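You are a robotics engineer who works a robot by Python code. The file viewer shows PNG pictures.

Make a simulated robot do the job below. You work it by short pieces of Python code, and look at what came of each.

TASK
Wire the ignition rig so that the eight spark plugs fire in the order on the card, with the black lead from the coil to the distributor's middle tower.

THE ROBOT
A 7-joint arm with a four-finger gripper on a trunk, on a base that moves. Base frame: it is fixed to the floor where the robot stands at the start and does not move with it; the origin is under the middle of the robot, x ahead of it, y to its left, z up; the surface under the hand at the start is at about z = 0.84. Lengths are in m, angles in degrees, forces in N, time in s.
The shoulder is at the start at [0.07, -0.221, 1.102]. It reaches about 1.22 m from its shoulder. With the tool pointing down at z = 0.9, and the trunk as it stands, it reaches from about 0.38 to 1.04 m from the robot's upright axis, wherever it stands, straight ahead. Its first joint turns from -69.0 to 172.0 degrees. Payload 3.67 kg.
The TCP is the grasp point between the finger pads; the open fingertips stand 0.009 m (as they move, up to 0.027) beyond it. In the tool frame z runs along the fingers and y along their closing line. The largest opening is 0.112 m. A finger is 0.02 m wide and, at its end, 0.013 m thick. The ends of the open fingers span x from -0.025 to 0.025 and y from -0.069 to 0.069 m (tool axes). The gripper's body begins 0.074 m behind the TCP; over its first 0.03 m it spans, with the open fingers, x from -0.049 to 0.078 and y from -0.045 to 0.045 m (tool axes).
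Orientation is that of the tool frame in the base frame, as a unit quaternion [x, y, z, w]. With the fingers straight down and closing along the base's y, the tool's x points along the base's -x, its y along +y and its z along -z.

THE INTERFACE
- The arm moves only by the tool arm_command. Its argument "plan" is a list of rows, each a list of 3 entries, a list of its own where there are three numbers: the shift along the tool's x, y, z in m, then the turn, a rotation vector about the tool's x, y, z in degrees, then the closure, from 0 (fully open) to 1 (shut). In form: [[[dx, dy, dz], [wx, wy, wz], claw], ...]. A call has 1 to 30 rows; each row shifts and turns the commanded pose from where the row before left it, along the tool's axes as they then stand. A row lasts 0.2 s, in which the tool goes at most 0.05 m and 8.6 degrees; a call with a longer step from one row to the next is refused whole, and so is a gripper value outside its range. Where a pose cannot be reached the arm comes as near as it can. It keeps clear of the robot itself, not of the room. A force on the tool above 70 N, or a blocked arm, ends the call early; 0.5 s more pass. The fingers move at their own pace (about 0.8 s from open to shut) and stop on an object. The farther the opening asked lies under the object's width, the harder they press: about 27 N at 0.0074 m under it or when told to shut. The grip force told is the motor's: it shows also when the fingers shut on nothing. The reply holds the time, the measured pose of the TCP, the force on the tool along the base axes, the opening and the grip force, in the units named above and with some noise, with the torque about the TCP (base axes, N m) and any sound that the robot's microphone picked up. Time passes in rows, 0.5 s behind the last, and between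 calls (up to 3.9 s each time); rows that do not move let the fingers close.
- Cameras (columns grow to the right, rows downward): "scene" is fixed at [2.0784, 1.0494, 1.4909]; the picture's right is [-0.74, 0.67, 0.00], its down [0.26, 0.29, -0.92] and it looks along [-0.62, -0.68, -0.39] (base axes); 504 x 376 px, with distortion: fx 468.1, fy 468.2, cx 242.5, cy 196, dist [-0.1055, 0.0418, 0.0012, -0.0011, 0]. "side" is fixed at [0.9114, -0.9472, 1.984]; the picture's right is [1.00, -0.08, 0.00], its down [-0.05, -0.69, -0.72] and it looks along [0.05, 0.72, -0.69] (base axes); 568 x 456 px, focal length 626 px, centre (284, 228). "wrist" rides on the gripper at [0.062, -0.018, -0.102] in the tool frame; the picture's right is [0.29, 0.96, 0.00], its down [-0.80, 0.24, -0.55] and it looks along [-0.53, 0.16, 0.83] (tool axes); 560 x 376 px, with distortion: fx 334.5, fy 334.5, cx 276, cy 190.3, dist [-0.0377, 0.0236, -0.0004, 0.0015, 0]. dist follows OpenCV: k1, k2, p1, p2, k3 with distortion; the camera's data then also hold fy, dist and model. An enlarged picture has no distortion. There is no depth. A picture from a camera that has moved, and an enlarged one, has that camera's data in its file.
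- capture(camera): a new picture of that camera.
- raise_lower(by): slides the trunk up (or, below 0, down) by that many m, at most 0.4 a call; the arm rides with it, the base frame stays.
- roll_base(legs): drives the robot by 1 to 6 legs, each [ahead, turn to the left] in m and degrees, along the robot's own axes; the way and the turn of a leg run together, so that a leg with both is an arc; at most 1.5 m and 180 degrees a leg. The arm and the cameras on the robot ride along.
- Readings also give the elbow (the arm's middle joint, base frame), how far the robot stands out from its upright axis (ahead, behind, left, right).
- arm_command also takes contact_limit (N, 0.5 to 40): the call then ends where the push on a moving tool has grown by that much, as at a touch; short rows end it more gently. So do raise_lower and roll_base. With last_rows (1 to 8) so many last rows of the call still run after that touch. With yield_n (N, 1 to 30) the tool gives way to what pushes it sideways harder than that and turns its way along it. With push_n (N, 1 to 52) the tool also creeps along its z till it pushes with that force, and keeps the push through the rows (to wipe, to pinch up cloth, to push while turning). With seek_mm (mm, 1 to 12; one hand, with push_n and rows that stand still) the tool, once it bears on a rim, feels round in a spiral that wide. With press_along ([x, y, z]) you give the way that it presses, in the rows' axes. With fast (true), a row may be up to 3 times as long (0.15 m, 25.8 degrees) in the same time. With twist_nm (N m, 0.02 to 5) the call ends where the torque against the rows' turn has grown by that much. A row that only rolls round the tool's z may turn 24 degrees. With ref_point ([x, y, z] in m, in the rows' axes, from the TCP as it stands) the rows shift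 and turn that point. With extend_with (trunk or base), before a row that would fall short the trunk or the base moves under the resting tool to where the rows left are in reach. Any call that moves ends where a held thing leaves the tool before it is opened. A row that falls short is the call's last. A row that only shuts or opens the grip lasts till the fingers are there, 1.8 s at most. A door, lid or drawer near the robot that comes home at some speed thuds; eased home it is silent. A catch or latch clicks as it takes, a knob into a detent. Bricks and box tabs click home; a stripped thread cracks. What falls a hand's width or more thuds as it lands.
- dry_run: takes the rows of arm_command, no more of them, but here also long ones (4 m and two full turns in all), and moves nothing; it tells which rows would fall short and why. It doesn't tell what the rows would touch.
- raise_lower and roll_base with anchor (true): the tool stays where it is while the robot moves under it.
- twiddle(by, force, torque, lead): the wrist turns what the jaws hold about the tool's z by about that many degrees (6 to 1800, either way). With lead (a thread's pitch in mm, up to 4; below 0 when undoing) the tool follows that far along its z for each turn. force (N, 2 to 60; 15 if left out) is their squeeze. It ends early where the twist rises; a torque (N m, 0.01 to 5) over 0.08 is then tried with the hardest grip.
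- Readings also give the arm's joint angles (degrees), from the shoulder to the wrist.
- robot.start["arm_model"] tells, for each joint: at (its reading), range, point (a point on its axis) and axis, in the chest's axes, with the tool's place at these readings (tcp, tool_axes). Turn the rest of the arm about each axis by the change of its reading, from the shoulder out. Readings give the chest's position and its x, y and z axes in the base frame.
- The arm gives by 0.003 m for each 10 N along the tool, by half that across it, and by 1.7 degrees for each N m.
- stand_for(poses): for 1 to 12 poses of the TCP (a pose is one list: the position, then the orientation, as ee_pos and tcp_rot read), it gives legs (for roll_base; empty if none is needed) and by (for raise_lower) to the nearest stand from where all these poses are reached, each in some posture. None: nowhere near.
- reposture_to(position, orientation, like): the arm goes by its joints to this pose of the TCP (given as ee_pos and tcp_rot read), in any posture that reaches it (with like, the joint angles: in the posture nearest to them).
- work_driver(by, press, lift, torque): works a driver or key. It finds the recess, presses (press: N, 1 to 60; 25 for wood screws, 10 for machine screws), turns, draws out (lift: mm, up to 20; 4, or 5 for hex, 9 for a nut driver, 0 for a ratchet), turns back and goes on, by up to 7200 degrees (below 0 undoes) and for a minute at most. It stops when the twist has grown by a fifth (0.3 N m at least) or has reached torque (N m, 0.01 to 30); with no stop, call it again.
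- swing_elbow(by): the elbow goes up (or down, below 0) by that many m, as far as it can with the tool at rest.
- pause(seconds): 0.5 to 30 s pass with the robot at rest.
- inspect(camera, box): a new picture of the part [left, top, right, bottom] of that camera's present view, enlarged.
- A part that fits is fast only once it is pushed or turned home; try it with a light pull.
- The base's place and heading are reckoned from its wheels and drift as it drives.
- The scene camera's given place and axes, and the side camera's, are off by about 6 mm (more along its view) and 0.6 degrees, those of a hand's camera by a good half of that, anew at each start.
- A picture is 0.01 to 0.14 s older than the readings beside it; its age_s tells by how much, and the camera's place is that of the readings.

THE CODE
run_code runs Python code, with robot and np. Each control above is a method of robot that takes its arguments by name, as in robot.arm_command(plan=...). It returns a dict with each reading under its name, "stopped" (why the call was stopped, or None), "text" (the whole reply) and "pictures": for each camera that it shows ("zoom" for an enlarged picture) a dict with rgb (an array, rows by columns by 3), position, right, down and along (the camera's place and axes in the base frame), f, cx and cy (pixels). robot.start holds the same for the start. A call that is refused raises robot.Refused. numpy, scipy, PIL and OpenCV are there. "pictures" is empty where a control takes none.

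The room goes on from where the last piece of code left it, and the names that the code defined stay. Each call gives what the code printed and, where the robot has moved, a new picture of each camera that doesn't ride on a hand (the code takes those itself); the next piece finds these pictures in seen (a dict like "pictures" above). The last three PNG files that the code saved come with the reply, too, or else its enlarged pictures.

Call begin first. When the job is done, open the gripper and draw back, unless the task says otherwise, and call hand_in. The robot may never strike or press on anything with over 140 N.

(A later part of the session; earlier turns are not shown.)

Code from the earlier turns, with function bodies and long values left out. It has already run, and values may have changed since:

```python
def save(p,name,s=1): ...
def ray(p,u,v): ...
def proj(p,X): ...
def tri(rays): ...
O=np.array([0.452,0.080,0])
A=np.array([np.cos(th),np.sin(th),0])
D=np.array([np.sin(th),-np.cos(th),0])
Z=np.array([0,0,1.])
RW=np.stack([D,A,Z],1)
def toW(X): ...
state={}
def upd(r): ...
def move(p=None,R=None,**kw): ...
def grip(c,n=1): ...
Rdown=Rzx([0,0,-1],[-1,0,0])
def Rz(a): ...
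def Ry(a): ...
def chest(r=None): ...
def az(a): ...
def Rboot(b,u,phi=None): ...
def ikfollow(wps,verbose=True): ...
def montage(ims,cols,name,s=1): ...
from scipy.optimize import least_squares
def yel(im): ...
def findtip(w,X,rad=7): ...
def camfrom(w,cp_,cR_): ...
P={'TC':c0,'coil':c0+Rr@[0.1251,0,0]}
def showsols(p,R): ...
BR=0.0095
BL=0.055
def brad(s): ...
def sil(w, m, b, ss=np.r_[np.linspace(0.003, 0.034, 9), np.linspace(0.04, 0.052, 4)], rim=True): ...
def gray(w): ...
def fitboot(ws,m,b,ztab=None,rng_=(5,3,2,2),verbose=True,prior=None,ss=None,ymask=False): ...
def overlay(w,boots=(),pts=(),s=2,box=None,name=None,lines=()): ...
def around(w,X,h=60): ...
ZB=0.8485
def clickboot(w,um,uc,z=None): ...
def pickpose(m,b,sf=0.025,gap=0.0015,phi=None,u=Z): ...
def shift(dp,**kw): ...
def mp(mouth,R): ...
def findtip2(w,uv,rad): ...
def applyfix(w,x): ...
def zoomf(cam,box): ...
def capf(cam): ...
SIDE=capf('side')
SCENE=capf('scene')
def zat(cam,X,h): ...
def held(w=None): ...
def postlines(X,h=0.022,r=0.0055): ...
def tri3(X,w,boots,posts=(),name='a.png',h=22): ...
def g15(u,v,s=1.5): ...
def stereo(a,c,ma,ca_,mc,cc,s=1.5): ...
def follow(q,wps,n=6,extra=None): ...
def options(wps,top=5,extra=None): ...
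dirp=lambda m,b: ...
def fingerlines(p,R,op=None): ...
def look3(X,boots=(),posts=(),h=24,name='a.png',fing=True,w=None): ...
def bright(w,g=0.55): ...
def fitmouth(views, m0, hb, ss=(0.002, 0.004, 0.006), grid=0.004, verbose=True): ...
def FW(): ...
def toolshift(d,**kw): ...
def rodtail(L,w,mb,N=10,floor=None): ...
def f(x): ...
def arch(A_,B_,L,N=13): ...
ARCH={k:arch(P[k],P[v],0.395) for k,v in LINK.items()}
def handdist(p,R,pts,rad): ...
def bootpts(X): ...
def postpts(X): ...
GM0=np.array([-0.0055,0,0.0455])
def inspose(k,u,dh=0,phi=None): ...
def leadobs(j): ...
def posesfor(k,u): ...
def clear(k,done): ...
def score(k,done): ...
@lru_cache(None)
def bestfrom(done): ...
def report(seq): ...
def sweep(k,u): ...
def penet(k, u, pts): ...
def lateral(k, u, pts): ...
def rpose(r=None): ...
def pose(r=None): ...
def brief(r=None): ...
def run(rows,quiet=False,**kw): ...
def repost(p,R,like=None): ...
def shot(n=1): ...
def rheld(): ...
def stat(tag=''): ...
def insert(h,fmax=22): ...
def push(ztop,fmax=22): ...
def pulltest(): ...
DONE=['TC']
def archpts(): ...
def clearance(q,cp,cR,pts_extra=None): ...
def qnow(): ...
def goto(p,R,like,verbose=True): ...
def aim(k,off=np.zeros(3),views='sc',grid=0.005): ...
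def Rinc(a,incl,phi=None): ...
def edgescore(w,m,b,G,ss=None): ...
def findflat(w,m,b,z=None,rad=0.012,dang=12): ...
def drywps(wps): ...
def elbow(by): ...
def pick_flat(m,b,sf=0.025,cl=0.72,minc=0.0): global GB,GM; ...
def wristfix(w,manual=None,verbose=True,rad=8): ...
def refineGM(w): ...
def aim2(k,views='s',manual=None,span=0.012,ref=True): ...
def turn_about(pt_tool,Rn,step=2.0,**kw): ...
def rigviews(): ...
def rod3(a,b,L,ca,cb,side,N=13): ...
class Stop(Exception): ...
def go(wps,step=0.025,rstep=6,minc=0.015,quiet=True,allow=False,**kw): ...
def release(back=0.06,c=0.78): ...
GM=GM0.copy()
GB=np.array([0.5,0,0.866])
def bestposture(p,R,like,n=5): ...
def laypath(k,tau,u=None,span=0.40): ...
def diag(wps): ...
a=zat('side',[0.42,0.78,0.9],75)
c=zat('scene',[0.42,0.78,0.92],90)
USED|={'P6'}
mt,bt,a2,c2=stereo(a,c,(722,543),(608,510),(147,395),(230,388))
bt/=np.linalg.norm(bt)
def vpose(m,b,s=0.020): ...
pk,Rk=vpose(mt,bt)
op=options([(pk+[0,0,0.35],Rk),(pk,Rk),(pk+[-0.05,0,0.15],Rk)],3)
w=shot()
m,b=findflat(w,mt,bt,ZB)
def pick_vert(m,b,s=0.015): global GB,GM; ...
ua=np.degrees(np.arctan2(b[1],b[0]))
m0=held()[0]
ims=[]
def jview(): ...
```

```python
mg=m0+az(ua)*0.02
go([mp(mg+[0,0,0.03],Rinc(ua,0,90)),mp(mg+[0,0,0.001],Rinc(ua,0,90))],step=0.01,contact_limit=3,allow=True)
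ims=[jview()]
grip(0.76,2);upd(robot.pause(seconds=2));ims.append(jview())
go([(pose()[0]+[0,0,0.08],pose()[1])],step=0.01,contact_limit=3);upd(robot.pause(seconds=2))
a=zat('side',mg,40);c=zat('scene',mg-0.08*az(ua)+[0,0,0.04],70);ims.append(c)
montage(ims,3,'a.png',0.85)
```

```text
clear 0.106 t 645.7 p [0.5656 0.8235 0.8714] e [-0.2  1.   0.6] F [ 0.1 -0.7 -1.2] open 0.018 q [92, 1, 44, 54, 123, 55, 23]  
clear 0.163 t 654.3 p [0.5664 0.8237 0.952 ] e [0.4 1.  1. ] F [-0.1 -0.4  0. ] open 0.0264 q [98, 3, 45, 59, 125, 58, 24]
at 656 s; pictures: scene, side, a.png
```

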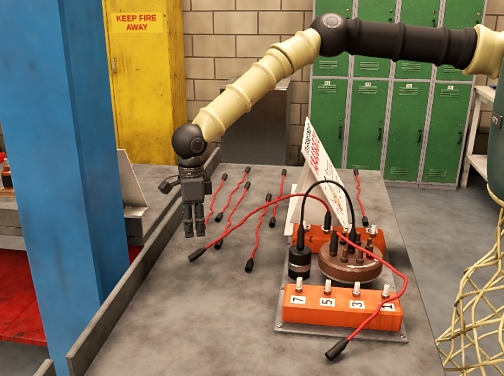

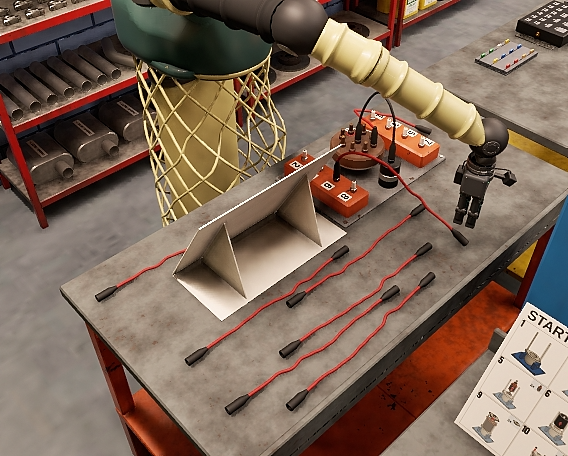

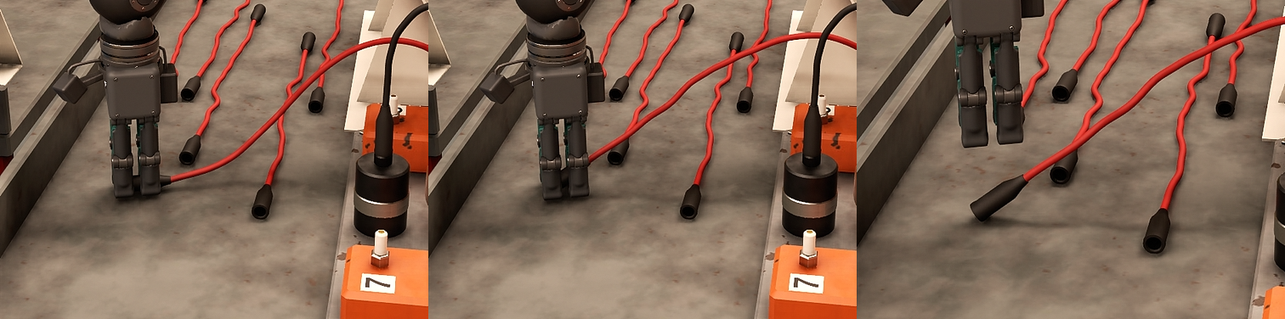

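```python
def findstereo(m,b,rad=0.012,dang=12,h=26):
    # coarse 3D search in the two fixed cameras, then refine
    m=np.array(m,float);b=np.array(b,float);b/=np.linalg.norm(b);a=zat('side',m-b*0.027,h);c=zat('scene',m-b*0.027,h*1.25)
    o=np.arange(-rad,rad+1e-9,0.0015);G=np.array(np.meshgrid(o,o,o[abs(o)<0.007])).reshape(3,-1).T
    e1=np.cross(b,Z);e1/=np.linalg.norm(e1);e2=np.cross(b,e1);best=(-9,)
    for u_ in np.radians(np.arange(-dang,dang+.1,4)):
        for v_ in np.radians(np.arange(-dang,dang+.1,4)):
            bb=b+u_*e1+v_*e2;bb/=np.linalg.norm(bb);sc=edgescore(a,m,bb,G)+edgescore(c,m,bb,G)
            if sc.max()>best[0]: best=(sc.max(),m+G[sc.argmax()],bb)
    m,b=fitboot([a,c],best[1],best[2],rng_=(0.6,0.4,0.3),verbose=False)
    print('stereo boot',m,'az %.1f incl %.1f score %.2f'%(np.degrees(np.arctan2(b[1],b[0])),np.degrees(np.arcsin(-b[2])),best[0]))
    montage([overlay(a,[(m,b)],s=1)[40:416,84:484],overlay(c,[(m,b)],s=1)[:,52:452]],2,'a.png',0.7);return m,b
def roughstereo(ms,cs,mc,cc):
    m,e=tri([ray(SIDE,*ms),ray(SCENE,*mc)]);k,e2=tri([ray(SIDE,*cs),ray(SCENE,*cc)]);b=(m-k)/np.linalg.norm(m-k);print('rough len',np.linalg.norm(m-k).round(3));return (m+k)/2+b*BL/2,b
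mt,bt=findstereo(*roughstereo((466,243),(452,230),(190,260),(206,249)))
def Rtilt(u,tilt=0,taz=0): return Rboot(-Z*np.cos(np.radians(tilt))+az(taz)*np.sin(np.radians(tilt)),az(u))
PHI=30.;GM=GM0.copy();GB=np.array([0.5,0,0.866])
def inclpose(m,b,u=Z):
    R=Rboot(b,u);return m-R@GMP,R
GMP=np.array([-0.0050,0,0.0445])
pk,Rk=inclpose(mt,bt)
carry=[mp([0.53,0.84,0.95],Rinc(20,50)),mp([0.45,0.88,1.08],Rtilt(70,30,35)),mp([0.35,0.90,1.135],Rtilt(130,25,53)),mp([0.26,0.86,1.14],Rtilt(185,20,73)),mp([0.212,0.85,1.12],Rtilt(220)),mp(P['T5']+[0,0,0.03],Rtilt(224.1))]
wps=[(pk-0.07*Rk[:,2]+[0,0,0.03],Rk),(pk,Rk)]+carry+[inspose('T5',224.1)]
print(follow(qnow(),wps))
```

```text
rough len 0.052
stereo boot [0.5898 0.8297 0.8453] az 16.8 incl 34.6 score 0.76
(np.float64(0.11060646135930176), np.float64(6.758994806662997), [array([113.,   1.,  28.,  84., 102.,  21.,  60.]), array([103.,  -1.,  27.,  73., 101.,  20.,  58.]), array([108.,   5.,  41.,  77., 118.,  44.,  36.]), array([121.,  -2.,  45.,  89., 109.,  58.,   6.]), array([135.,  -3.,  45., 115.,  83.,  48., -11.]), array([140.,   8.,  39., 137.,  37.,  38., -22.]), array([148.,   0.,  31., 137.,  27.,  16., -46.]), array([129.,   1.,  30., 134.,  17.,  29., -48.]), array([122.,   0.,  29., 131.,  14.,  33., -48.])])
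at 656 s; pictures: a.png
```

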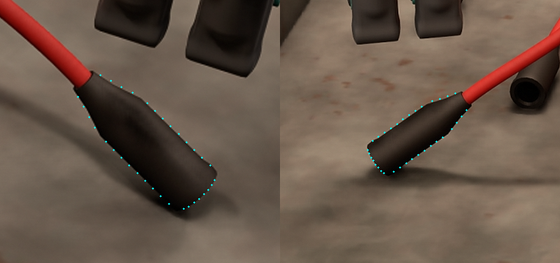

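```python
def findincl(w,m,b,rad=0.012):
    o=np.arange(-rad,rad+1e-9,0.001);G=np.array([[x_,y_,0] for x_ in o for y_ in o]);best=(-9,)
    for da in (-6,-3,0,3,6):
        bb=Rz(da)@b;sc=edgescore(w,m,bb,G)
        if sc.max()>best[0]: best=(sc.max(),m+G[sc.argmax()],bb)
    z0=m[2];bz=b[2]
    m,b=fitboot([w],best[1],best[2],prior=lambda mm,bb:np.array([(mm[2]-z0)/0.0001,(bb[2]-bz)/0.002]),rng_=(2.5,2),verbose=False)
    print('incl boot',m,'az %.1f score %.2f'%(np.degrees(np.arctan2(b[1],b[0])),best[0]));return m,b
def pick_incl(m,b,cl=0.68,dz=0.0025):
    global GM,GB
    m=m+[0,0,dz]
    if abs(state['claw']-cl)>0.01: grip(cl)
    for i,h in enumerate((0.06,0.025,0.008,0)):
        p,R=inclpose(m,b);go([(p-h*R[:,2]+[0,0,0.2*h],R)],step=0.02 if i==0 else 0.006,minc=0.005,**({} if i==0 else dict(contact_limit=3)))
        w=shot();m0=m;m,b=findincl(w,m,b,0.013 if i==0 else 0.006)
        if i>0 and np.linalg.norm(m-m0)>0.005: overlay(w,[(m,b)],name='a.png');state['mb']=(m,b);raise Stop('boot moved')
    im0=overlay(bright(w,0.7),[(m,b)],box=[170,80,390,340],s=2)
    p2,R2=inclpose(m,b)
    if np.linalg.norm(p2-w['tp'])>0.001: move(p2,R2,quiet=True,step=0.003,check=False)
    p,R=pose();GM=R.T@(m-p);GM[1]=0;GB=R.T@b;GB[1]=0
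    grip(1.0,2);print('GM',GM,'GB',GB,'open',state['r']['opening'])
    shift([0,0,0.015],step=0.01,quiet=True)
    w=shot();refineGM(w);hm,hb=held(w);X=hm-hb*0.03;a=zat('side',X,24);c=zat('scene',X,30)
    montage([im0[:376,20:420],overlay(bright(w,0.7),[held(w)],box=[180,80,380,268],s=2),bright(a,0.7)['rgb'][40:416,84:484],bright(c,0.7)['rgb'][:,52:452]],4,'a.png',0.8);return w
go([(pose()[0]+[0,0,0.03],pose()[1])])
w=pick_incl(mt,bt)
```

```text
clear 0.184 t 657.1 p [0.5664 0.8219 0.9816] e [ 0.4 -0.7  0.5] F [ 0.8 -0.8 -0.4] open 0.0264 q [100, 3, 45, 61, 125, 60, 24]  
clear 0.143 t 659.3 p [0.553  0.818  0.9544] e [ 1.4  0.  -1.5] F [ 0.5 -0.2  0.1] open 0.0355 q [111, 0, 27, 82, 101, 20, 61]  
incl boot [0.5812 0.8301 0.8478] az 16.9 score 0.41
clear 0.127 t 661.8 p [0.5568 0.8218 0.9174] e [-0.2 -0.8 -0.2] F [-0.8 -0.2  0.1] open 0.0355 q [107, -1, 26, 79, 100, 19, 62]  
incl boot [0.5816 0.8301 0.8477] az 16.9 score 0.39
clear 0.119 t 663.6 p [0.5643 0.8245 0.8986] e [-0.1 -0.3 -0.3] F [0.  0.  0.6] open 0.0355 q [105, -2, 27, 76, 100, 20, 61]  
incl boot [0.5816 0.8298 0.8477] az 16.8 score 0.36
clear 0.115 t 665.6 p [0.5667 0.8257 0.8896] e [-1.   0.1 -0.5] F [-0.2 -0.7 -1.1] open 0.0355 q [104, -2, 27, 75, 100, 20, 60]  
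incl boot [0.5816 0.8297 0.8477] az 16.8 score 0.40
GM [-0.0051  0.      0.0445] GB [0.5001 0.     0.866 ] open 0.0183
in-hand shift along, side mm -0.0 -1.0 score 0.98
at 668 s; pictures: scene, side, a.png
```

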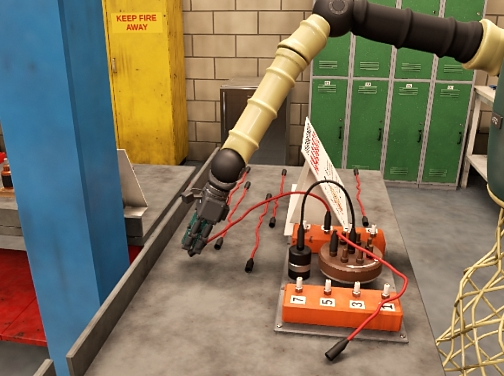

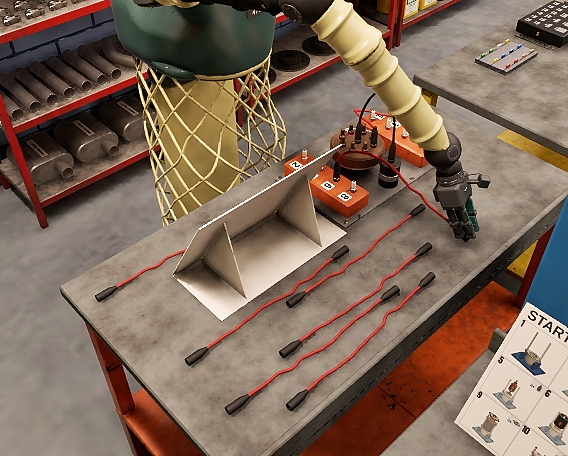

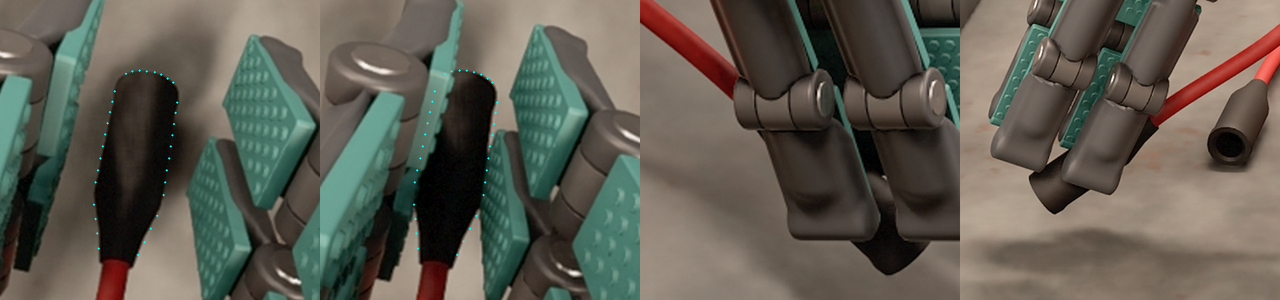

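```python
carry=[mp([0.53,0.84,0.95],Rinc(20,50)),mp([0.45,0.88,1.08],Rtilt(70,30,35)),mp([0.35,0.90,1.135],Rtilt(130,25,53)),mp([0.26,0.86,1.14],Rtilt(185,20,73)),mp([0.212,0.85,1.12],Rtilt(220))]
ims=[]
def snap2(X=(0.26,0.85,1.08),h=110): return np.hstack([zat('side',X,h)['rgb'][40:416,60:508],zat('scene',X,h*1.15)['rgb'][:,28:476]])
try:
    for i,wp in enumerate(carry):
        go([wp],step=0.012,rstep=4,contact_limit=3.5)
        if i in (2,4): ims.append(snap2((0.28,0.85,1.13)))
finally:
    montage(ims or [snap2()],1,'a.png',1.2)
```

```text
clear 0.189 t 672.6 p [0.5274 0.8385 0.9954] e [-0.1 -0.4  0.6] F [ 0.3 -0.5  0.6] open 0.0183 q [108, 5, 42, 77, 117, 44, 36]  
clear 0.225 t 679.6 p [0.4417 0.8928 1.1213] e [ 1.1 -0.7 -0.2] F [ 0.7 -0.2  0.2] open 0.0183 q [121, -2, 45, 89, 109, 58, 6]  
clear 0.21 t 685.1 p [0.3236 0.9069 1.1701] e [ 0.5 -0.4  0.2] F [ 0.7 -0.1  0. ] open 0.0182 q [135, -2, 46, 115, 83, 48, -11]  
clear 0.191 t 690.1 p [0.2289 0.8473 1.1702] e [-0.9  0.2 -0.3] F [ 0.3 -0.1 -0.8] open 0.0182 q [140, 9, 40, 137, 38, 38, -24]  
clear 0.189 t 693.0 p [0.1918 0.8334 1.1573] e [0.2 0.4 1.1] F [-0.5 -0.2  0. ] open 0.0182 q [149, 0, 31, 137, 28, 15, -46]
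at 693 s; pictures: scene, side, a.png
```

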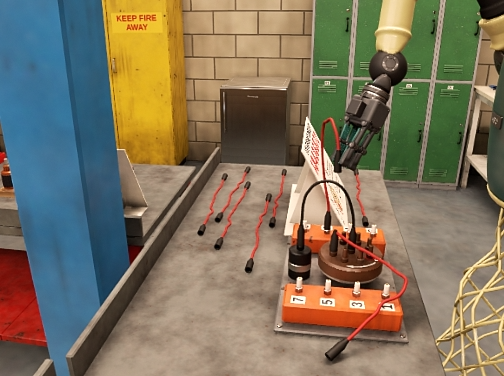

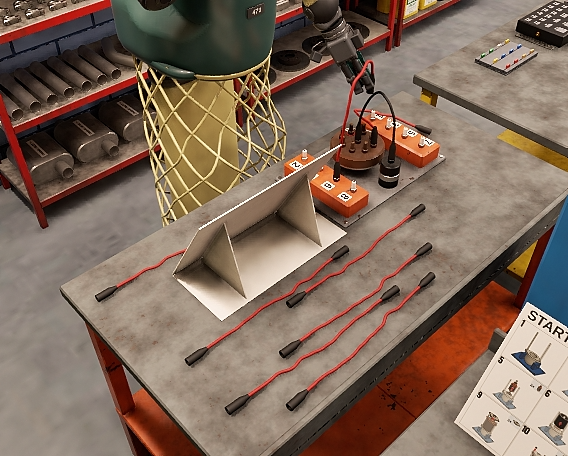

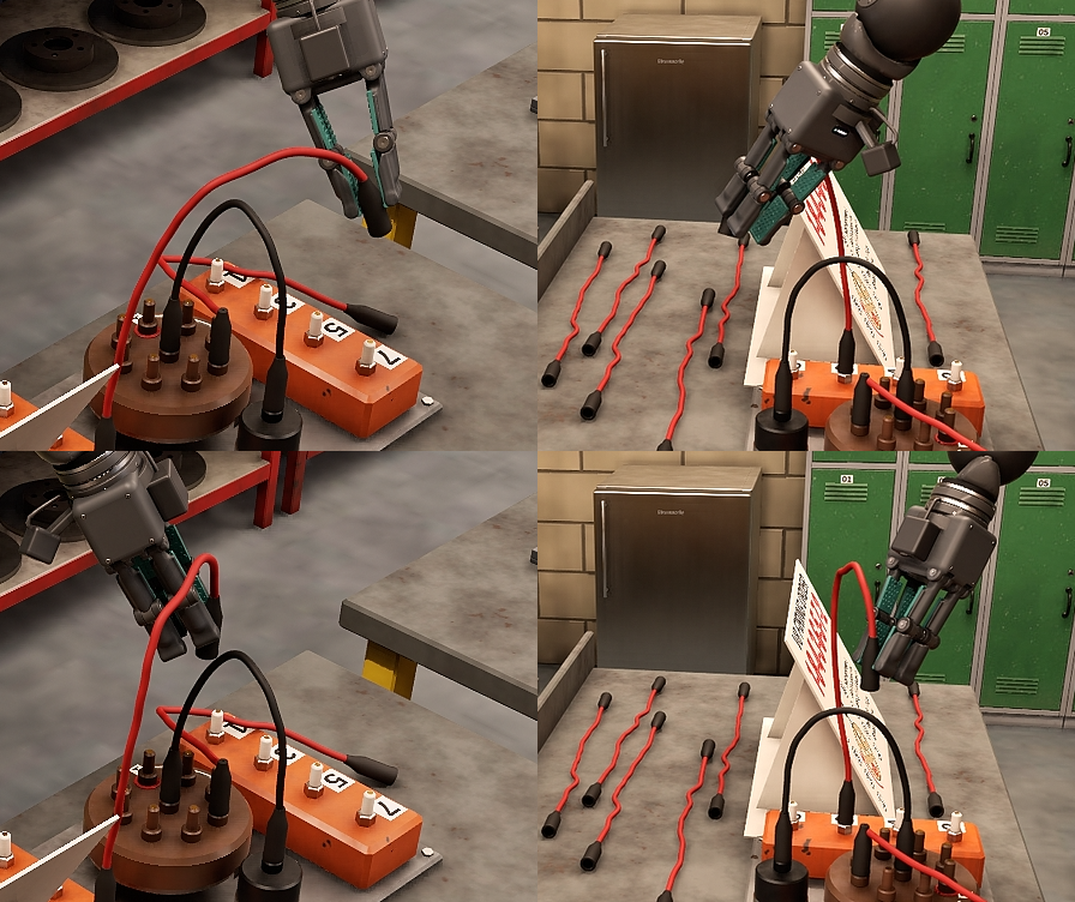

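```python
Ri=Rtilt(224.1)
go([mp(P['T5']+[0.002,-0.005,0.07],Ri),mp(P['T5']+[0,0,0.03],Ri)],step=0.01,contact_limit=3)
d=aim2('T5',views='sc')
```

```text
clear 0.14 t 703.7 p [0.1916 0.8392 1.0252] e [0.7 0.2 0. ] F [ 0.5  0.5 -0.4] open 0.0182 q [128, 1, 30, 134, 18, 29, -49]  
wrist fix mm [ 1.2  0.7 -0.1] {'T2': [-2.4, 1.9], 'T3': [2.2, 0.5], 'T5': [0.0, -0.2], 'T6': [-0.0, -0.7], 'T8': [0.8, 0.2], 'P1': [-0.6, -0.2], 'P3': [-0.7, -0.4]}
in-hand shift along, side mm -0.2 -1.0 score 1.22
wrist-only mm [ 2.   0.1 30.1] | joint [ 1.2 -0.2 30.7] adj [-1.   0.5  0. ] score 0.86
at 704 s; pictures: scene, side, a.png
```

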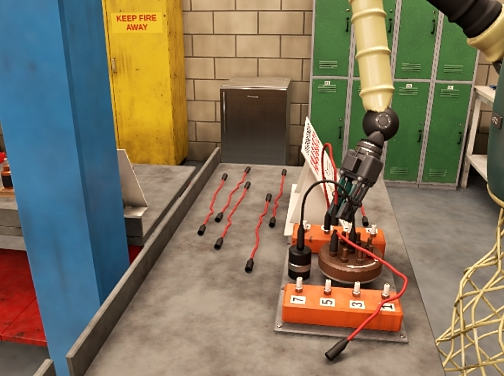

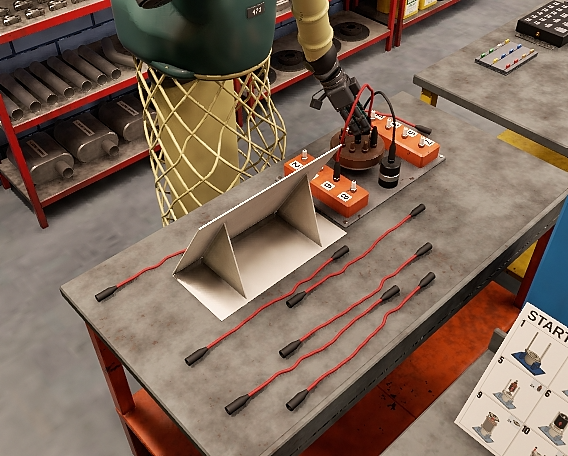

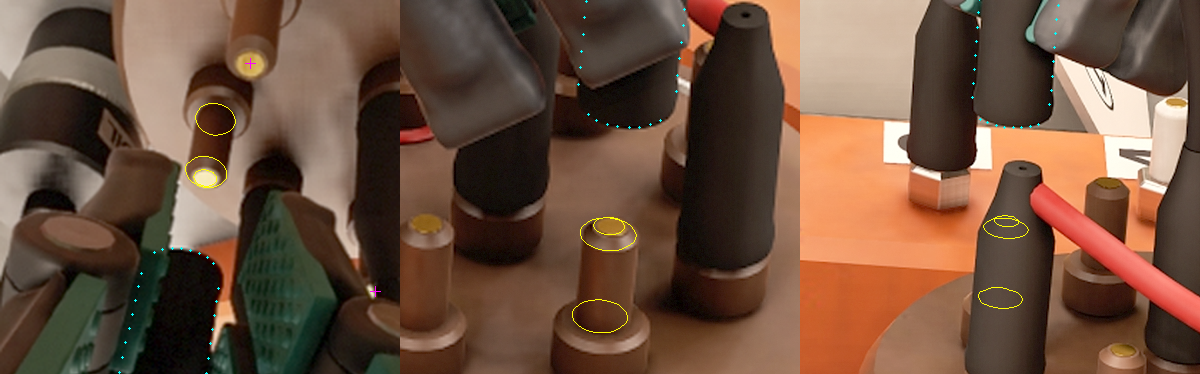

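```python
r=shift([-d[0],-d[1],0.008-d[2]],step=0.005,contact_limit=3,quiet=True);assert not r['stopped']
d=aim2('T5',views='s',span=0.004)
assert np.linalg.norm(d[:2])<0.003
shift([-0.7*d[0],-0.7*d[1],0],quiet=True)
ok=insert(d[2])
if ok: print(pulltest())
save(snap2((0.2,0.84,1.02),60),'b.png',1.3)
```

```text
wrist fix mm [ 1.4  1.1 -1. ] {'T2': [-1.6, 1.4], 'T6': [0.0, -0.4], 'T8': [1.0, 0.3], 'P1': [-0.2, -0.5], 'P3': [-0.2, -0.6]}
in-hand shift along, side mm -0.0 -1.0 score 0.97
wrist-only mm [1.1 0.8 6.2] | joint [ 0.4 -1.   8.1] adj [-2.5 -0.5  0.5] score 0.47
entry mouth [0.2077 0.8582 0.9539] F [1.2 1.1 0.3] open 0.0182  
heard snap
6:1,-0,-0 7:3,-1,3 8:1,1,3 10:2,1,3 12:1,1,4 13:1,0,3 15:2,-0,7 16:2,1,8 15:3,-0,11 20:1,1,10 22:2,-0,9 SNAP
pull [(-0.1, 3.0), (-0.1, -2.2), (-0.2, -6.0)]
True
at 719 s; pictures: scene, side, a.png, b.png
```

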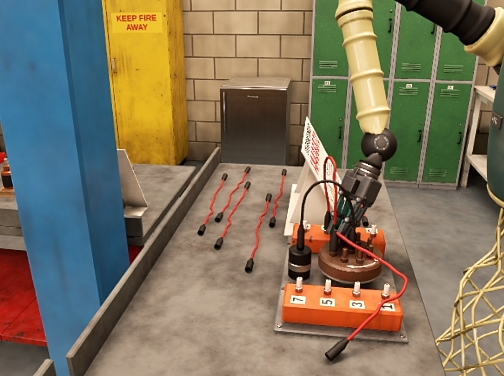

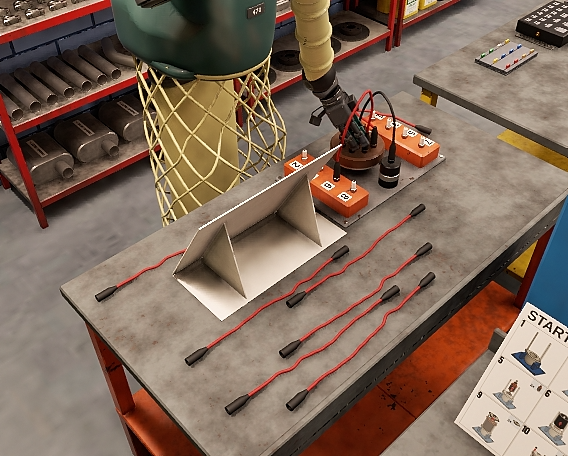

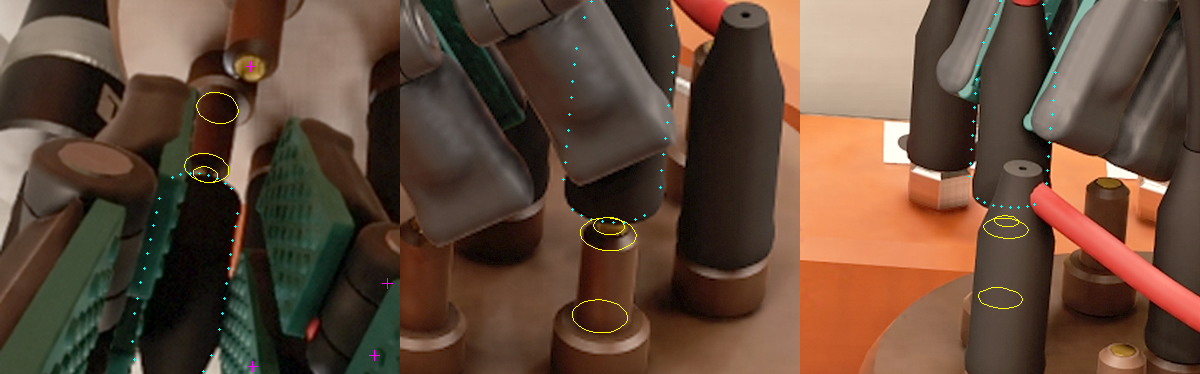

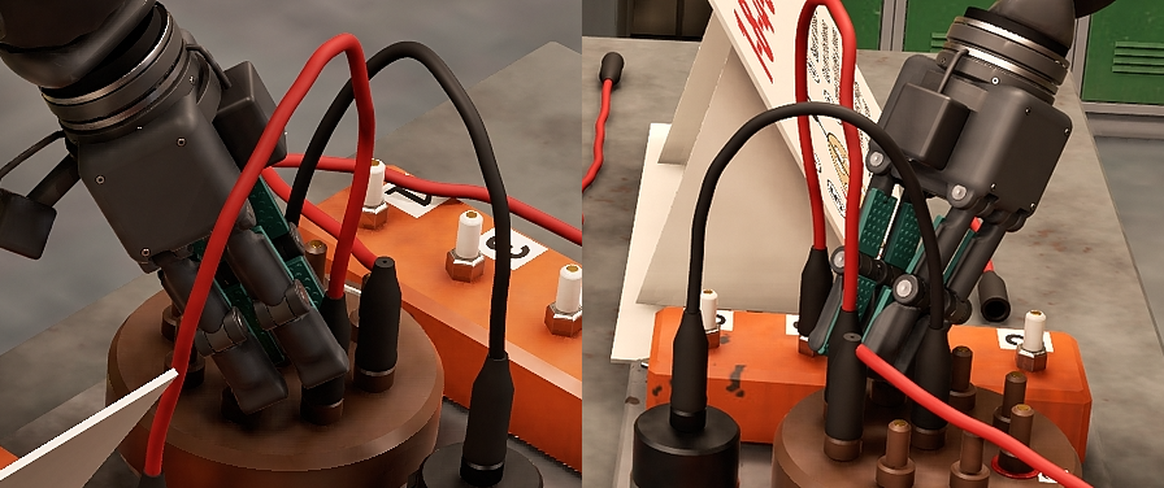

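```python
release(0.06,0.785)
USED|={'T5'};DONE.append('T5')
p,R=pose()
go([(p+[-0.012,-0.005,0.08],Rinc(215,75)),(p+[-0.005,0.01,0.22],Rinc(200,58))],step=0.01,contact_limit=2.5)
a,c=rigviews()
```

```text
open mouth [0.2085 0.858  0.9363] F [ 0.4 -0.  -0.5] open 0.0236  
back mouth [0.1862 0.8379 0.9874] F [-0.4  1.1  0.1] open 0.0236  
clear 0.227 t 735.2 p [0.1618 0.8302 1.2442] e [-0.6  0.9 -0.6] F [ 0.3 -0.4  0.3] open 0.0236 q [141, 15, 52, 124, 130, 54, -124]
at 735 s; pictures: scene, side, a.png, b.png
```

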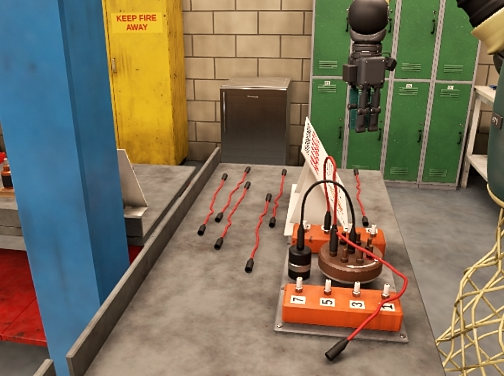

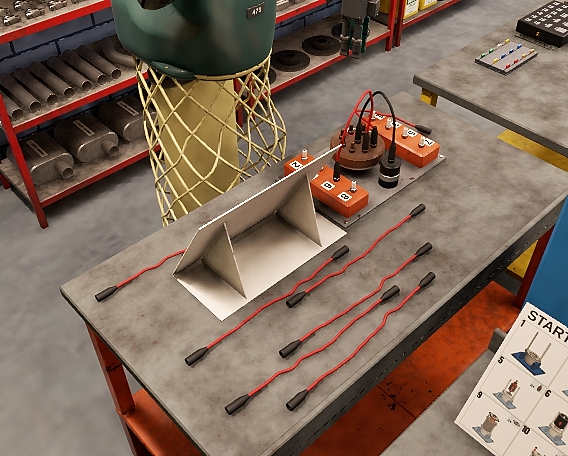

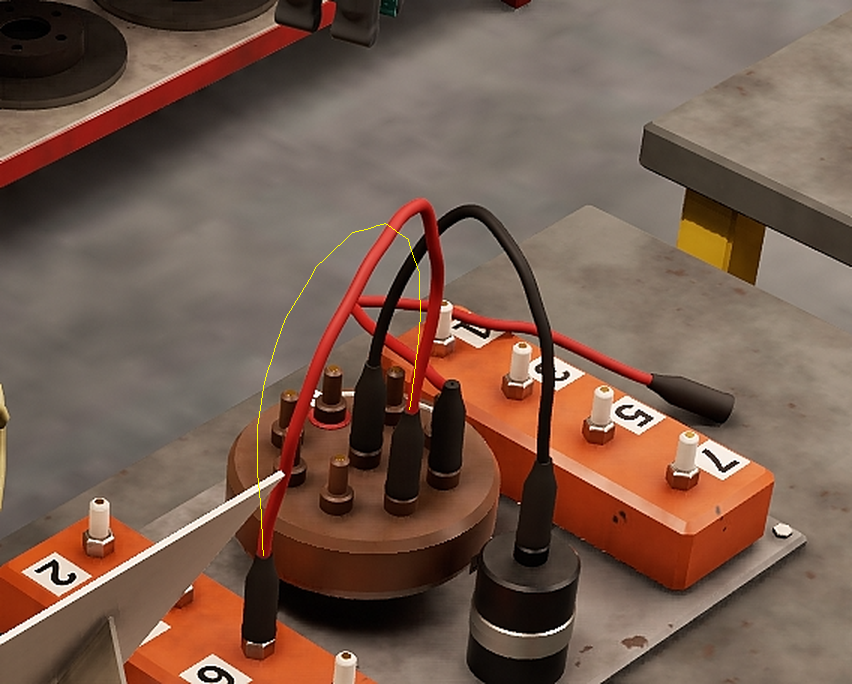

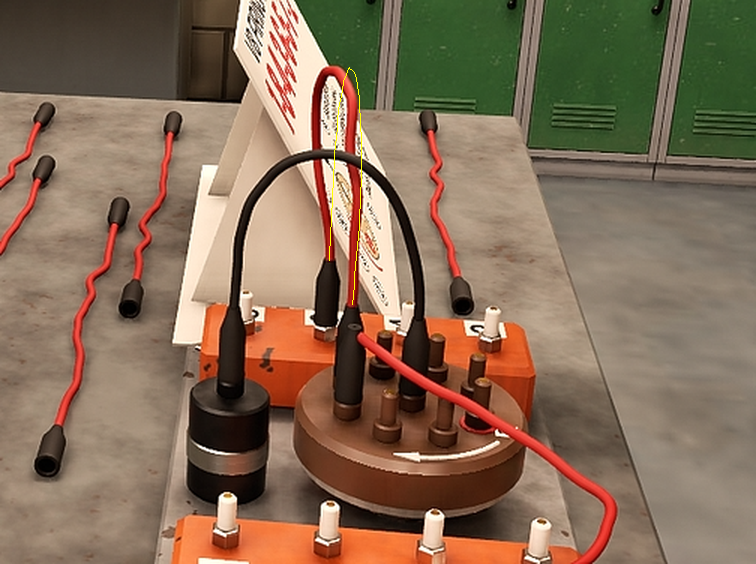

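```python
ARCH['T5']=ARCH['T5']+np.outer(np.sin(np.linspace(0,np.pi,len(ARCH['T5']))),[0.01,0.018,0.008])
mt,bt=findstereo(*roughstereo((431,133),(415,127),(329,357),(347,340)),dang=16)
pk,Rk=inclpose(mt+[0,0,0.0025],bt)
ua=np.degrees(np.arctan2(bt[1],bt[0]))
def endp(e,R): return mp(np.array(e)+R@GB*0.052,R)
top4=P['T4']+[0,0,0.03]
carry=[(pk+[0,0,0.10],Rk),endp([0.17,1.15,1.10],Rinc(80,0)),endp(top4+az(100)*0.19+Z*0.29,Rinc(100,-5)),endp(top4+az(100)*0.14+Z*0.315,Rinc(100,0)),endp(top4+az(105)*0.17+Z*0.2,Rinc(105,50)),mp(P['P3']+[0,0.01,0.08],Rinc(105,90)),mp(P['P3']+[0,0,0.03],Rinc(105,90))]
wps=[(pk+[0,0,0.36],Rk),(pk,Rk)]+carry+[inspose('P3',105)]
op=options(wps,4)
if not op: diag(wps)
```

```text
rough len 0.055
stereo boot [0.2225 1.1615 0.839 ] az 39.1 incl 23.9 score 0.58
0.003 4 [ 73.  -5. 110. 110.  46.  99.  60.] -> [ 98. -19.  58.  92.  98.  86.   1.]
at 735 s; pictures: a.png
```

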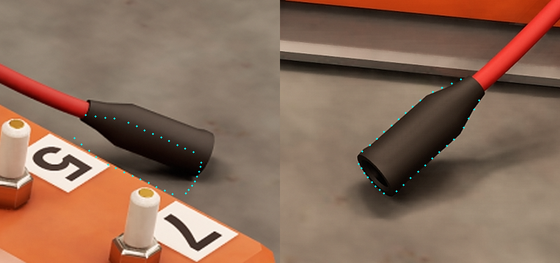

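```python
def register():
    # re-anchor the bench frame on the rig after a base move
    global O,RW,A,D
    obs=[];ws=[]
    for p,R in [([0.10,0.88,1.20],Ry(8)@Rdown),([0.12,0.97,1.20],Rz(-15)@Ry(12)@Rdown),([0.12,0.79,1.21],Rz(15)@Ry(12)@Rdown)]:
        go([(np.array(p),R)],contact_limit=None) if False else go([(np.array(p),R)])
        ws.append(shot())
    return ws
go([(np.array([0.16,0.85,1.28]),Rdown)])
print(toW(state['r']['elbow']))
r=upd(robot.roll_base(legs=[[-0.11,0],[0,90],[0.29,0],[0,-89.6],[0.105,0]]));state['cmd']=rpose();brief();print(chest(),r['stands out'])
ws=register();montage([overlay(w,pts=[P[k] for k in P if k not in USED],s=1) for w in ws],3,'a.png',0.8)
```

```text
clear 0.26 t 737.2 p [0.1597 0.8504 1.2809] e [-0.2  0.3  0.7] F [ 0.2  0.4 -0.4] open 0.0236 q [147, 12, 51, 123, 137, 52, -108]  
[0.0177 0.4819 1.7766]
t 748.9 p [0.1579 1.136  1.2792] e [0. 0. 0.] F [ 0.2  0.6 -0.4] open 0.0236 q [147, 12, 51, 123, 137, 52, -107]  
(array([-0.3509,  1.0742,  1.3563]), array([[ 0.9998,  0.0156,  0.0011],
       [-0.0156,  0.9998, -0.0002],
       [-0.0012,  0.0002,  1.    ]])) [0.567, 0.28, 0.3, 0.395]
clear 0.248 t 752.1 p [0.0996 0.8775 1.2001] e [-0.3 -2.   0.1] F [ 0.5  0.2 -0.2] open 0.0236 q [151, 38, 29, 139, 124, 55, -120]  
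clear 0.263 t 753.9 p [0.1191 0.9702 1.2013] e [-0.7  0.2  1. ] F [ 0.2 -0.3  0.1] open 0.0236 q [145, 28, 36, 133, 135, 50, -106]  
clear 0.217 t 756.5 p [0.1192 0.7896 1.2111] e [-0.6 -0.3  0.9] F [ 0.3  1.5 -0.1] open 0.0236 q [153, 48, 25, 134, 121, 69, -143]
at 757 s; pictures: scene, side, a.png
```

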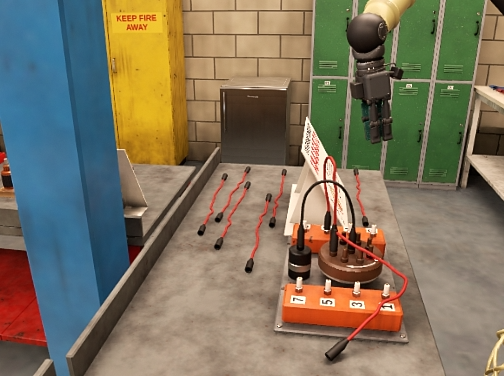

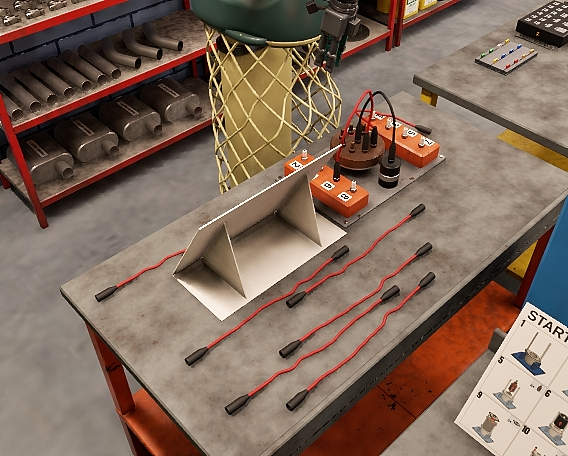

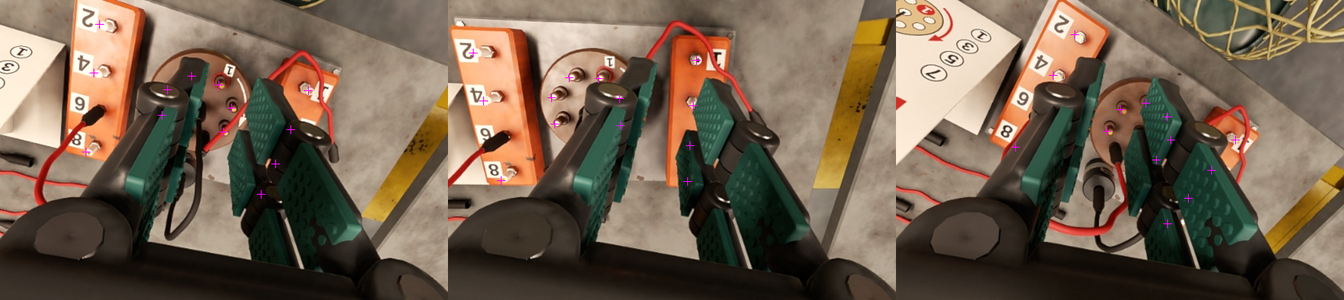

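```python
O0=O.copy();RW0=RW.copy()
def picW(p):
    fixed=abs(p['position'][2]-1.984)<1e-3 or abs(p['position'][2]-1.4909)<1e-4 and p['position'][0]>2
    o,Rw=(O0,RW0) if fixed else (O,RW)
    q=dict(p); q['position']=(np.array(p['position'],float)-o)@Rw
    for k in ('right','down','along'): q[k]=Rw.T@np.array(p[k])
    return q
def reanchor(ws):
    global O,RW
    x=np.zeros(4)
    def tr(w,x):
        q=dict(w);Rr=Rz(x[3]*100);q['position']=Rr@(w['position']-P['TC'])+P['TC']+x[:3]
        for k in('right','down','along'): q[k]=Rr@w[k]
        return q
    for rd in (8,4,3):
        obs=[(w,k,findtip(tr(w,x),P[k],rad=rd)) for w in ws for k in P if k not in USED];obs=[o for o in obs if o[2] is not None]
        f=lambda x:np.r_[np.concatenate([proj(tr(w,x),P[k])[0]-uv for w,k,uv in obs]),x/0.01]
        s=least_squares(f,x,loss='soft_l1',x_scale=0.001);x=s.x
    print('n',len(obs),'shift',x[:3],'deg',x[3]*100,'med res',np.median(np.abs(s.fun)).round(2))
    Rr=Rz(x[3]*100);t=P['TC']+x[:3]*[1,1,0]-Rr@P['TC']   # new = Rr old + t
    p,R=pose();RWn=RW@Rr.T;O=O-RWn@t;RW=RWn;state['cmd']=(Rr@p+t,Rr@R);return x
grip(0.0);ws=register();x=reanchor(ws);brief();print(chest())
w=shot();overlay(w,pts=[P[k] for k in P if k not in USED],s=1.2,name='b.png')
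a=zat('side',[0.21,1.14,0.86],26);c=zat('scene',[0.21,1.14,0.86],33);montage([a['rgb'][40:416,32:536],c],2,'a.png')
```

```text
clear 0.249 t 760.2 p [0.1015 0.8807 1.1992] e [ 1.2  0.6 -0.6] F [ 0.1  0.1 -0.2] open 0.1121 q [150, 39, 30, 139, 123, 56, -119]  
clear 0.263 t 762.1 p [0.1192 0.9697 1.1995] e [-0.6 -0.3 -0.4] F [-0.8 -0.8  0.1] open 0.1121 q [145, 28, 36, 133, 134, 50, -105]  
clear 0.218 t 764.7 p [0.1202 0.7912 1.2091] e [ 0.2  0.9 -0.7] F [0.7 0.5 0.1] open 0.1121 q [152, 49, 26, 134, 120, 69, -142]  
n 26 shift [ 0.0009 -0.0026 -0.0009] deg -0.01710652956846363 med res 0.56
t 765.2 p [0.1209 0.7884 1.2095] e [ 0.   0.7 -0.3] F [ 1.5 -0.4 -0.2] open 0.1121 q [152, 49, 26, 134, 120, 69, -142]  
(array([-0.352 ,  1.074 ,  1.3578]), array([[ 0.9999,  0.0162,  0.0002],
       [-0.0162,  0.9999, -0.0003],
       [-0.0003,  0.0003,  1.    ]]))
at 766 s; pictures: scene, side, b.png, a.png
```

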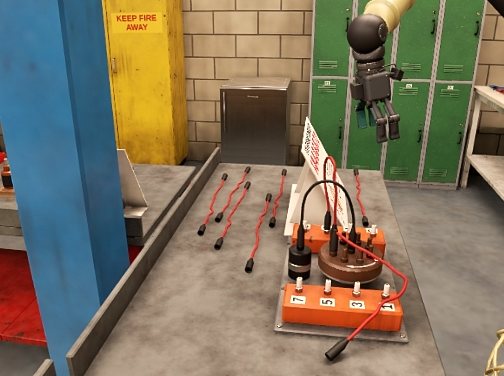

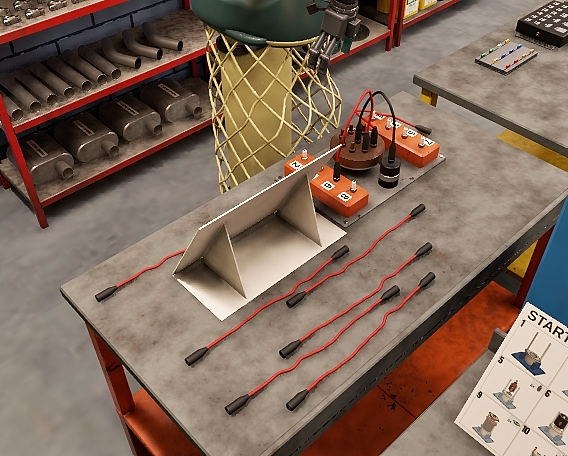

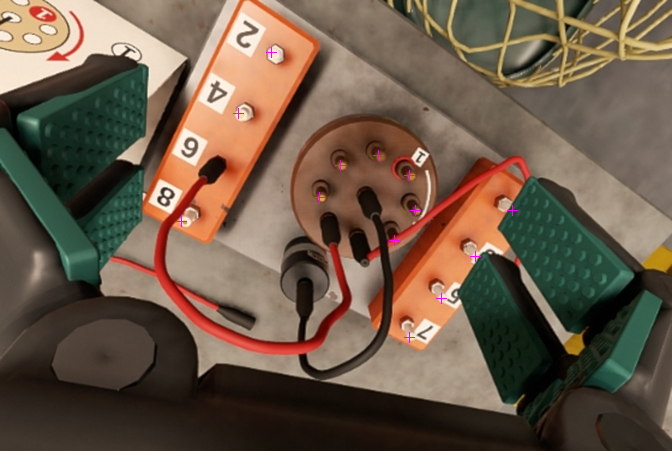

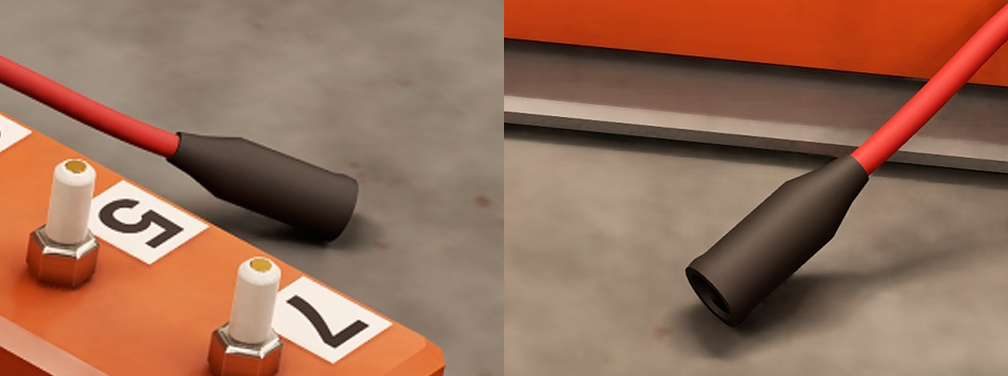

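```python
mt,bt,a2,c2=stereo(a,c,(341+32,207+40),(174+32,147+40),(205,294),(356,167),s=1)
montage([overlay(a2,[(mt,bt)],s=1)[40:416,84:484],overlay(c2,[(mt,bt)],s=1)[:,52:452]],2,'a.png',0.7)
pk,Rk=inclpose(mt+[0,0,0.0025],bt)
def route1():
    return [(pk+[0,0,0.10],Rk),endp([0.17,1.15,1.10],Rinc(75,10)),endp(top4+az(100)*0.19+Z*0.29,Rinc(100,5)),endp(top4+az(100)*0.14+Z*0.315,Rinc(100,5)),endp(top4+az(105)*0.17+Z*0.2,Rinc(105,50)),mp(P['P3']+[0,0.01,0.08],Rinc(105,90)),mp(P['P3']+[0,0,0.03],Rinc(105,90))]
wps=[(pk+[0,0,0.36],Rk),(pk,Rk)]+route1()+[inspose('P3',105)]
op=options(wps,4)
if not op: diag(wps)
```

```text
rough [0.2227 1.1688 0.8471] [0.1833 1.1354 0.8657] 0.0549 [0.0005 0.0005] [0.0007 0.0007]
boot m [0.2228 1.169  0.8461] b [ 0.703   0.6132 -0.3603] n [31, 31] med res 0.06
0.029 8 [ 84.  32. 105. 136.  61.  82.  60.] -> [ 97.  12.  55. 121.  80.  88.   4.]
0.023 8 [ 97.  34.  92. 136.  63.  72.  66.] -> [109.   2.  44. 121.  88.  72.   5.]
at 766 s; pictures: a.png
```

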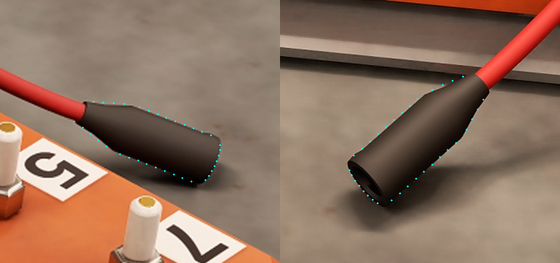

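```python
bank=np.array([[x_,y_,0.901] for x_ in np.arange(0.06,0.33,0.01) for y_ in (1.0,1.03,1.05,1.072)]+[P[k] for k in('P1','P3','P5','P7')])
print('hand to bank',handdist(pk,Rk,bank,0.003))
grip(0.68)
go([(np.array([0.17,1.05,1.27]),Rdown)])
goto(pk+[0.02,0,0.36],Rk,op[1][2])
go([(pk+[0,0,0.15],Rk)])
assert drywps(wps[1:])
w=pick_incl(mt,bt)
```

```text
hand to bank 0.012820319167415061
clear 0.368 t 769.5 p [0.1704 1.0495 1.2694] e [ 0.3 -0.4 -0.5] F [ 0.1  0.2 -0.3] open 0.0358 q [147, 21, 46, 127, 132, 53, -111]  
joint path clearance 0.198 zmin 1.219 q [ 97.  34.  92. 134.  64.  71.  64.]
t 774.5 p [0.2244 1.1535 1.2471] e [-0.3  0.3  0.7] F [-0.8  0.1 -0.3] open 0.0358 q [99, 34, 89, 134, 64, 69, 65]  
clear 0.091 t 776.7 p [0.2046 1.1523 1.0371] e [-0.1 -0.8  0.5] F [ 0.7 -0.1 -0.2] open 0.0358 q [82, 33, 77, 133, 36, 66, 71]  
dry: 14 every row is in reach
clear 0.067 t 778.1 p [0.1767 1.1293 0.9463] e [0.3 0.7 0.9] F [-0.1  0.6 -0.1] open 0.0358 q [74, 35, 71, 133, 23, 64, 73]  
incl boot [0.2222 1.1624 0.8486] az 41.2 score 0.44
clear 0.042 t 780.6 p [0.1937 1.1383 0.9116] e [1.1 1.7 0.6] F [ 0.2 -0.   1. ] open 0.0358 q [72, 34, 70, 128, 21, 61, 73]  
incl boot [0.2214 1.1641 0.8486] az 41.1 score 0.43
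clear 0.029 t 782.4 p [0.2005 1.1453 0.8945] e [0.9 0.2 0.2] F [-0.1 -0.  -0.1] open 0.0358 q [70, 33, 70, 126, 20, 60, 73]  
incl boot [0.2219 1.1642 0.8486] az 41.2 score 0.39
clear 0.023 t 783.7 p [0.2048 1.1484 0.8862] e [ 1.   0.1 -0.2] F [ 0.9  0.8 -0.1] open 0.0358 q [70, 32, 70, 125, 20, 59, 73]  
incl boot [0.2217 1.164  0.8486] az 41.0 score 0.37
GM [-0.0052  0.      0.0444] GB [0.5001 0.     0.866 ] open 0.0182
in-hand shift along, side mm -0.6 -1.0 score 0.8
at 786 s; pictures: scene, side, a.png
```

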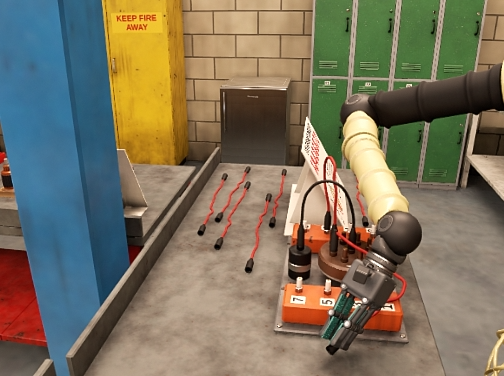

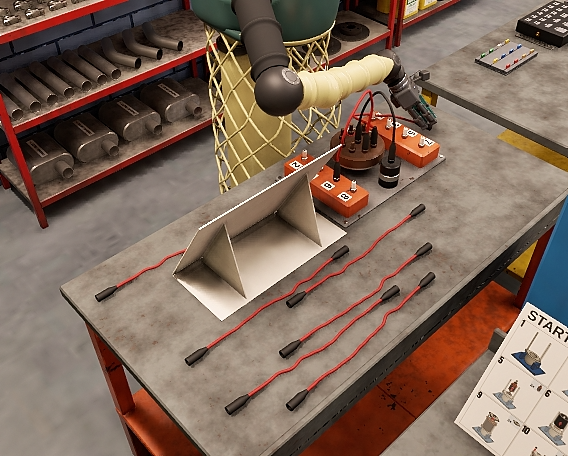

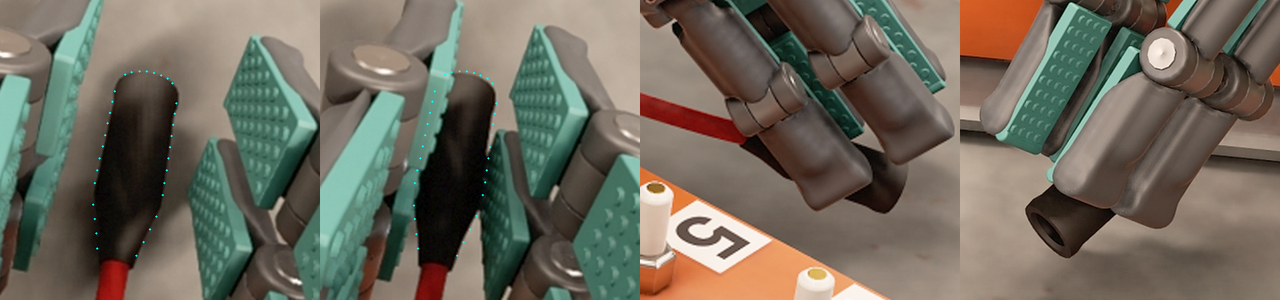

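```python
rt=route1();ims=[]
try:
    for i,wp in enumerate(rt[:4]):
        go([wp],step=0.012,rstep=4,contact_limit=3)
        if i>=1: ims.append(snap2((0.18,0.98,1.10),115))
finally:
    montage(ims or [snap2()],1,'a.png',1.0)
```

```text
clear 0.065 t 790.4 p [0.2041 1.1528 0.9861] e [-0.5 -0.3 -0.3] F [-0.2 -0.5  0.5] open 0.0182 q [78, 33, 74, 131, 30, 64, 72]  
clear 0.142 t 796.5 p [0.1741 1.1694 1.1239] e [-1.  -0.4  0.4] F [-1.  -0.6 -0.6] open 0.0182 q [94, 39, 70, 134, 50, 31, 40]  
clear 0.245 t 804.8 p [0.1739 1.0993 1.304 ] e [-0.3 -0.  -0.3] F [ 0.1  0.  -0.1] open 0.0182 q [105, 51, 81, 129, 132, 38, -42]  
clear 0.262 t 807.4 p [0.1847 1.0512 1.3301] e [1.4 0.9 0.6] F [0.5 0.6 0.4] open 0.0182 q [105, 56, 84, 128, 136, 45, -46]
at 807 s; pictures: scene, side, a.png
```

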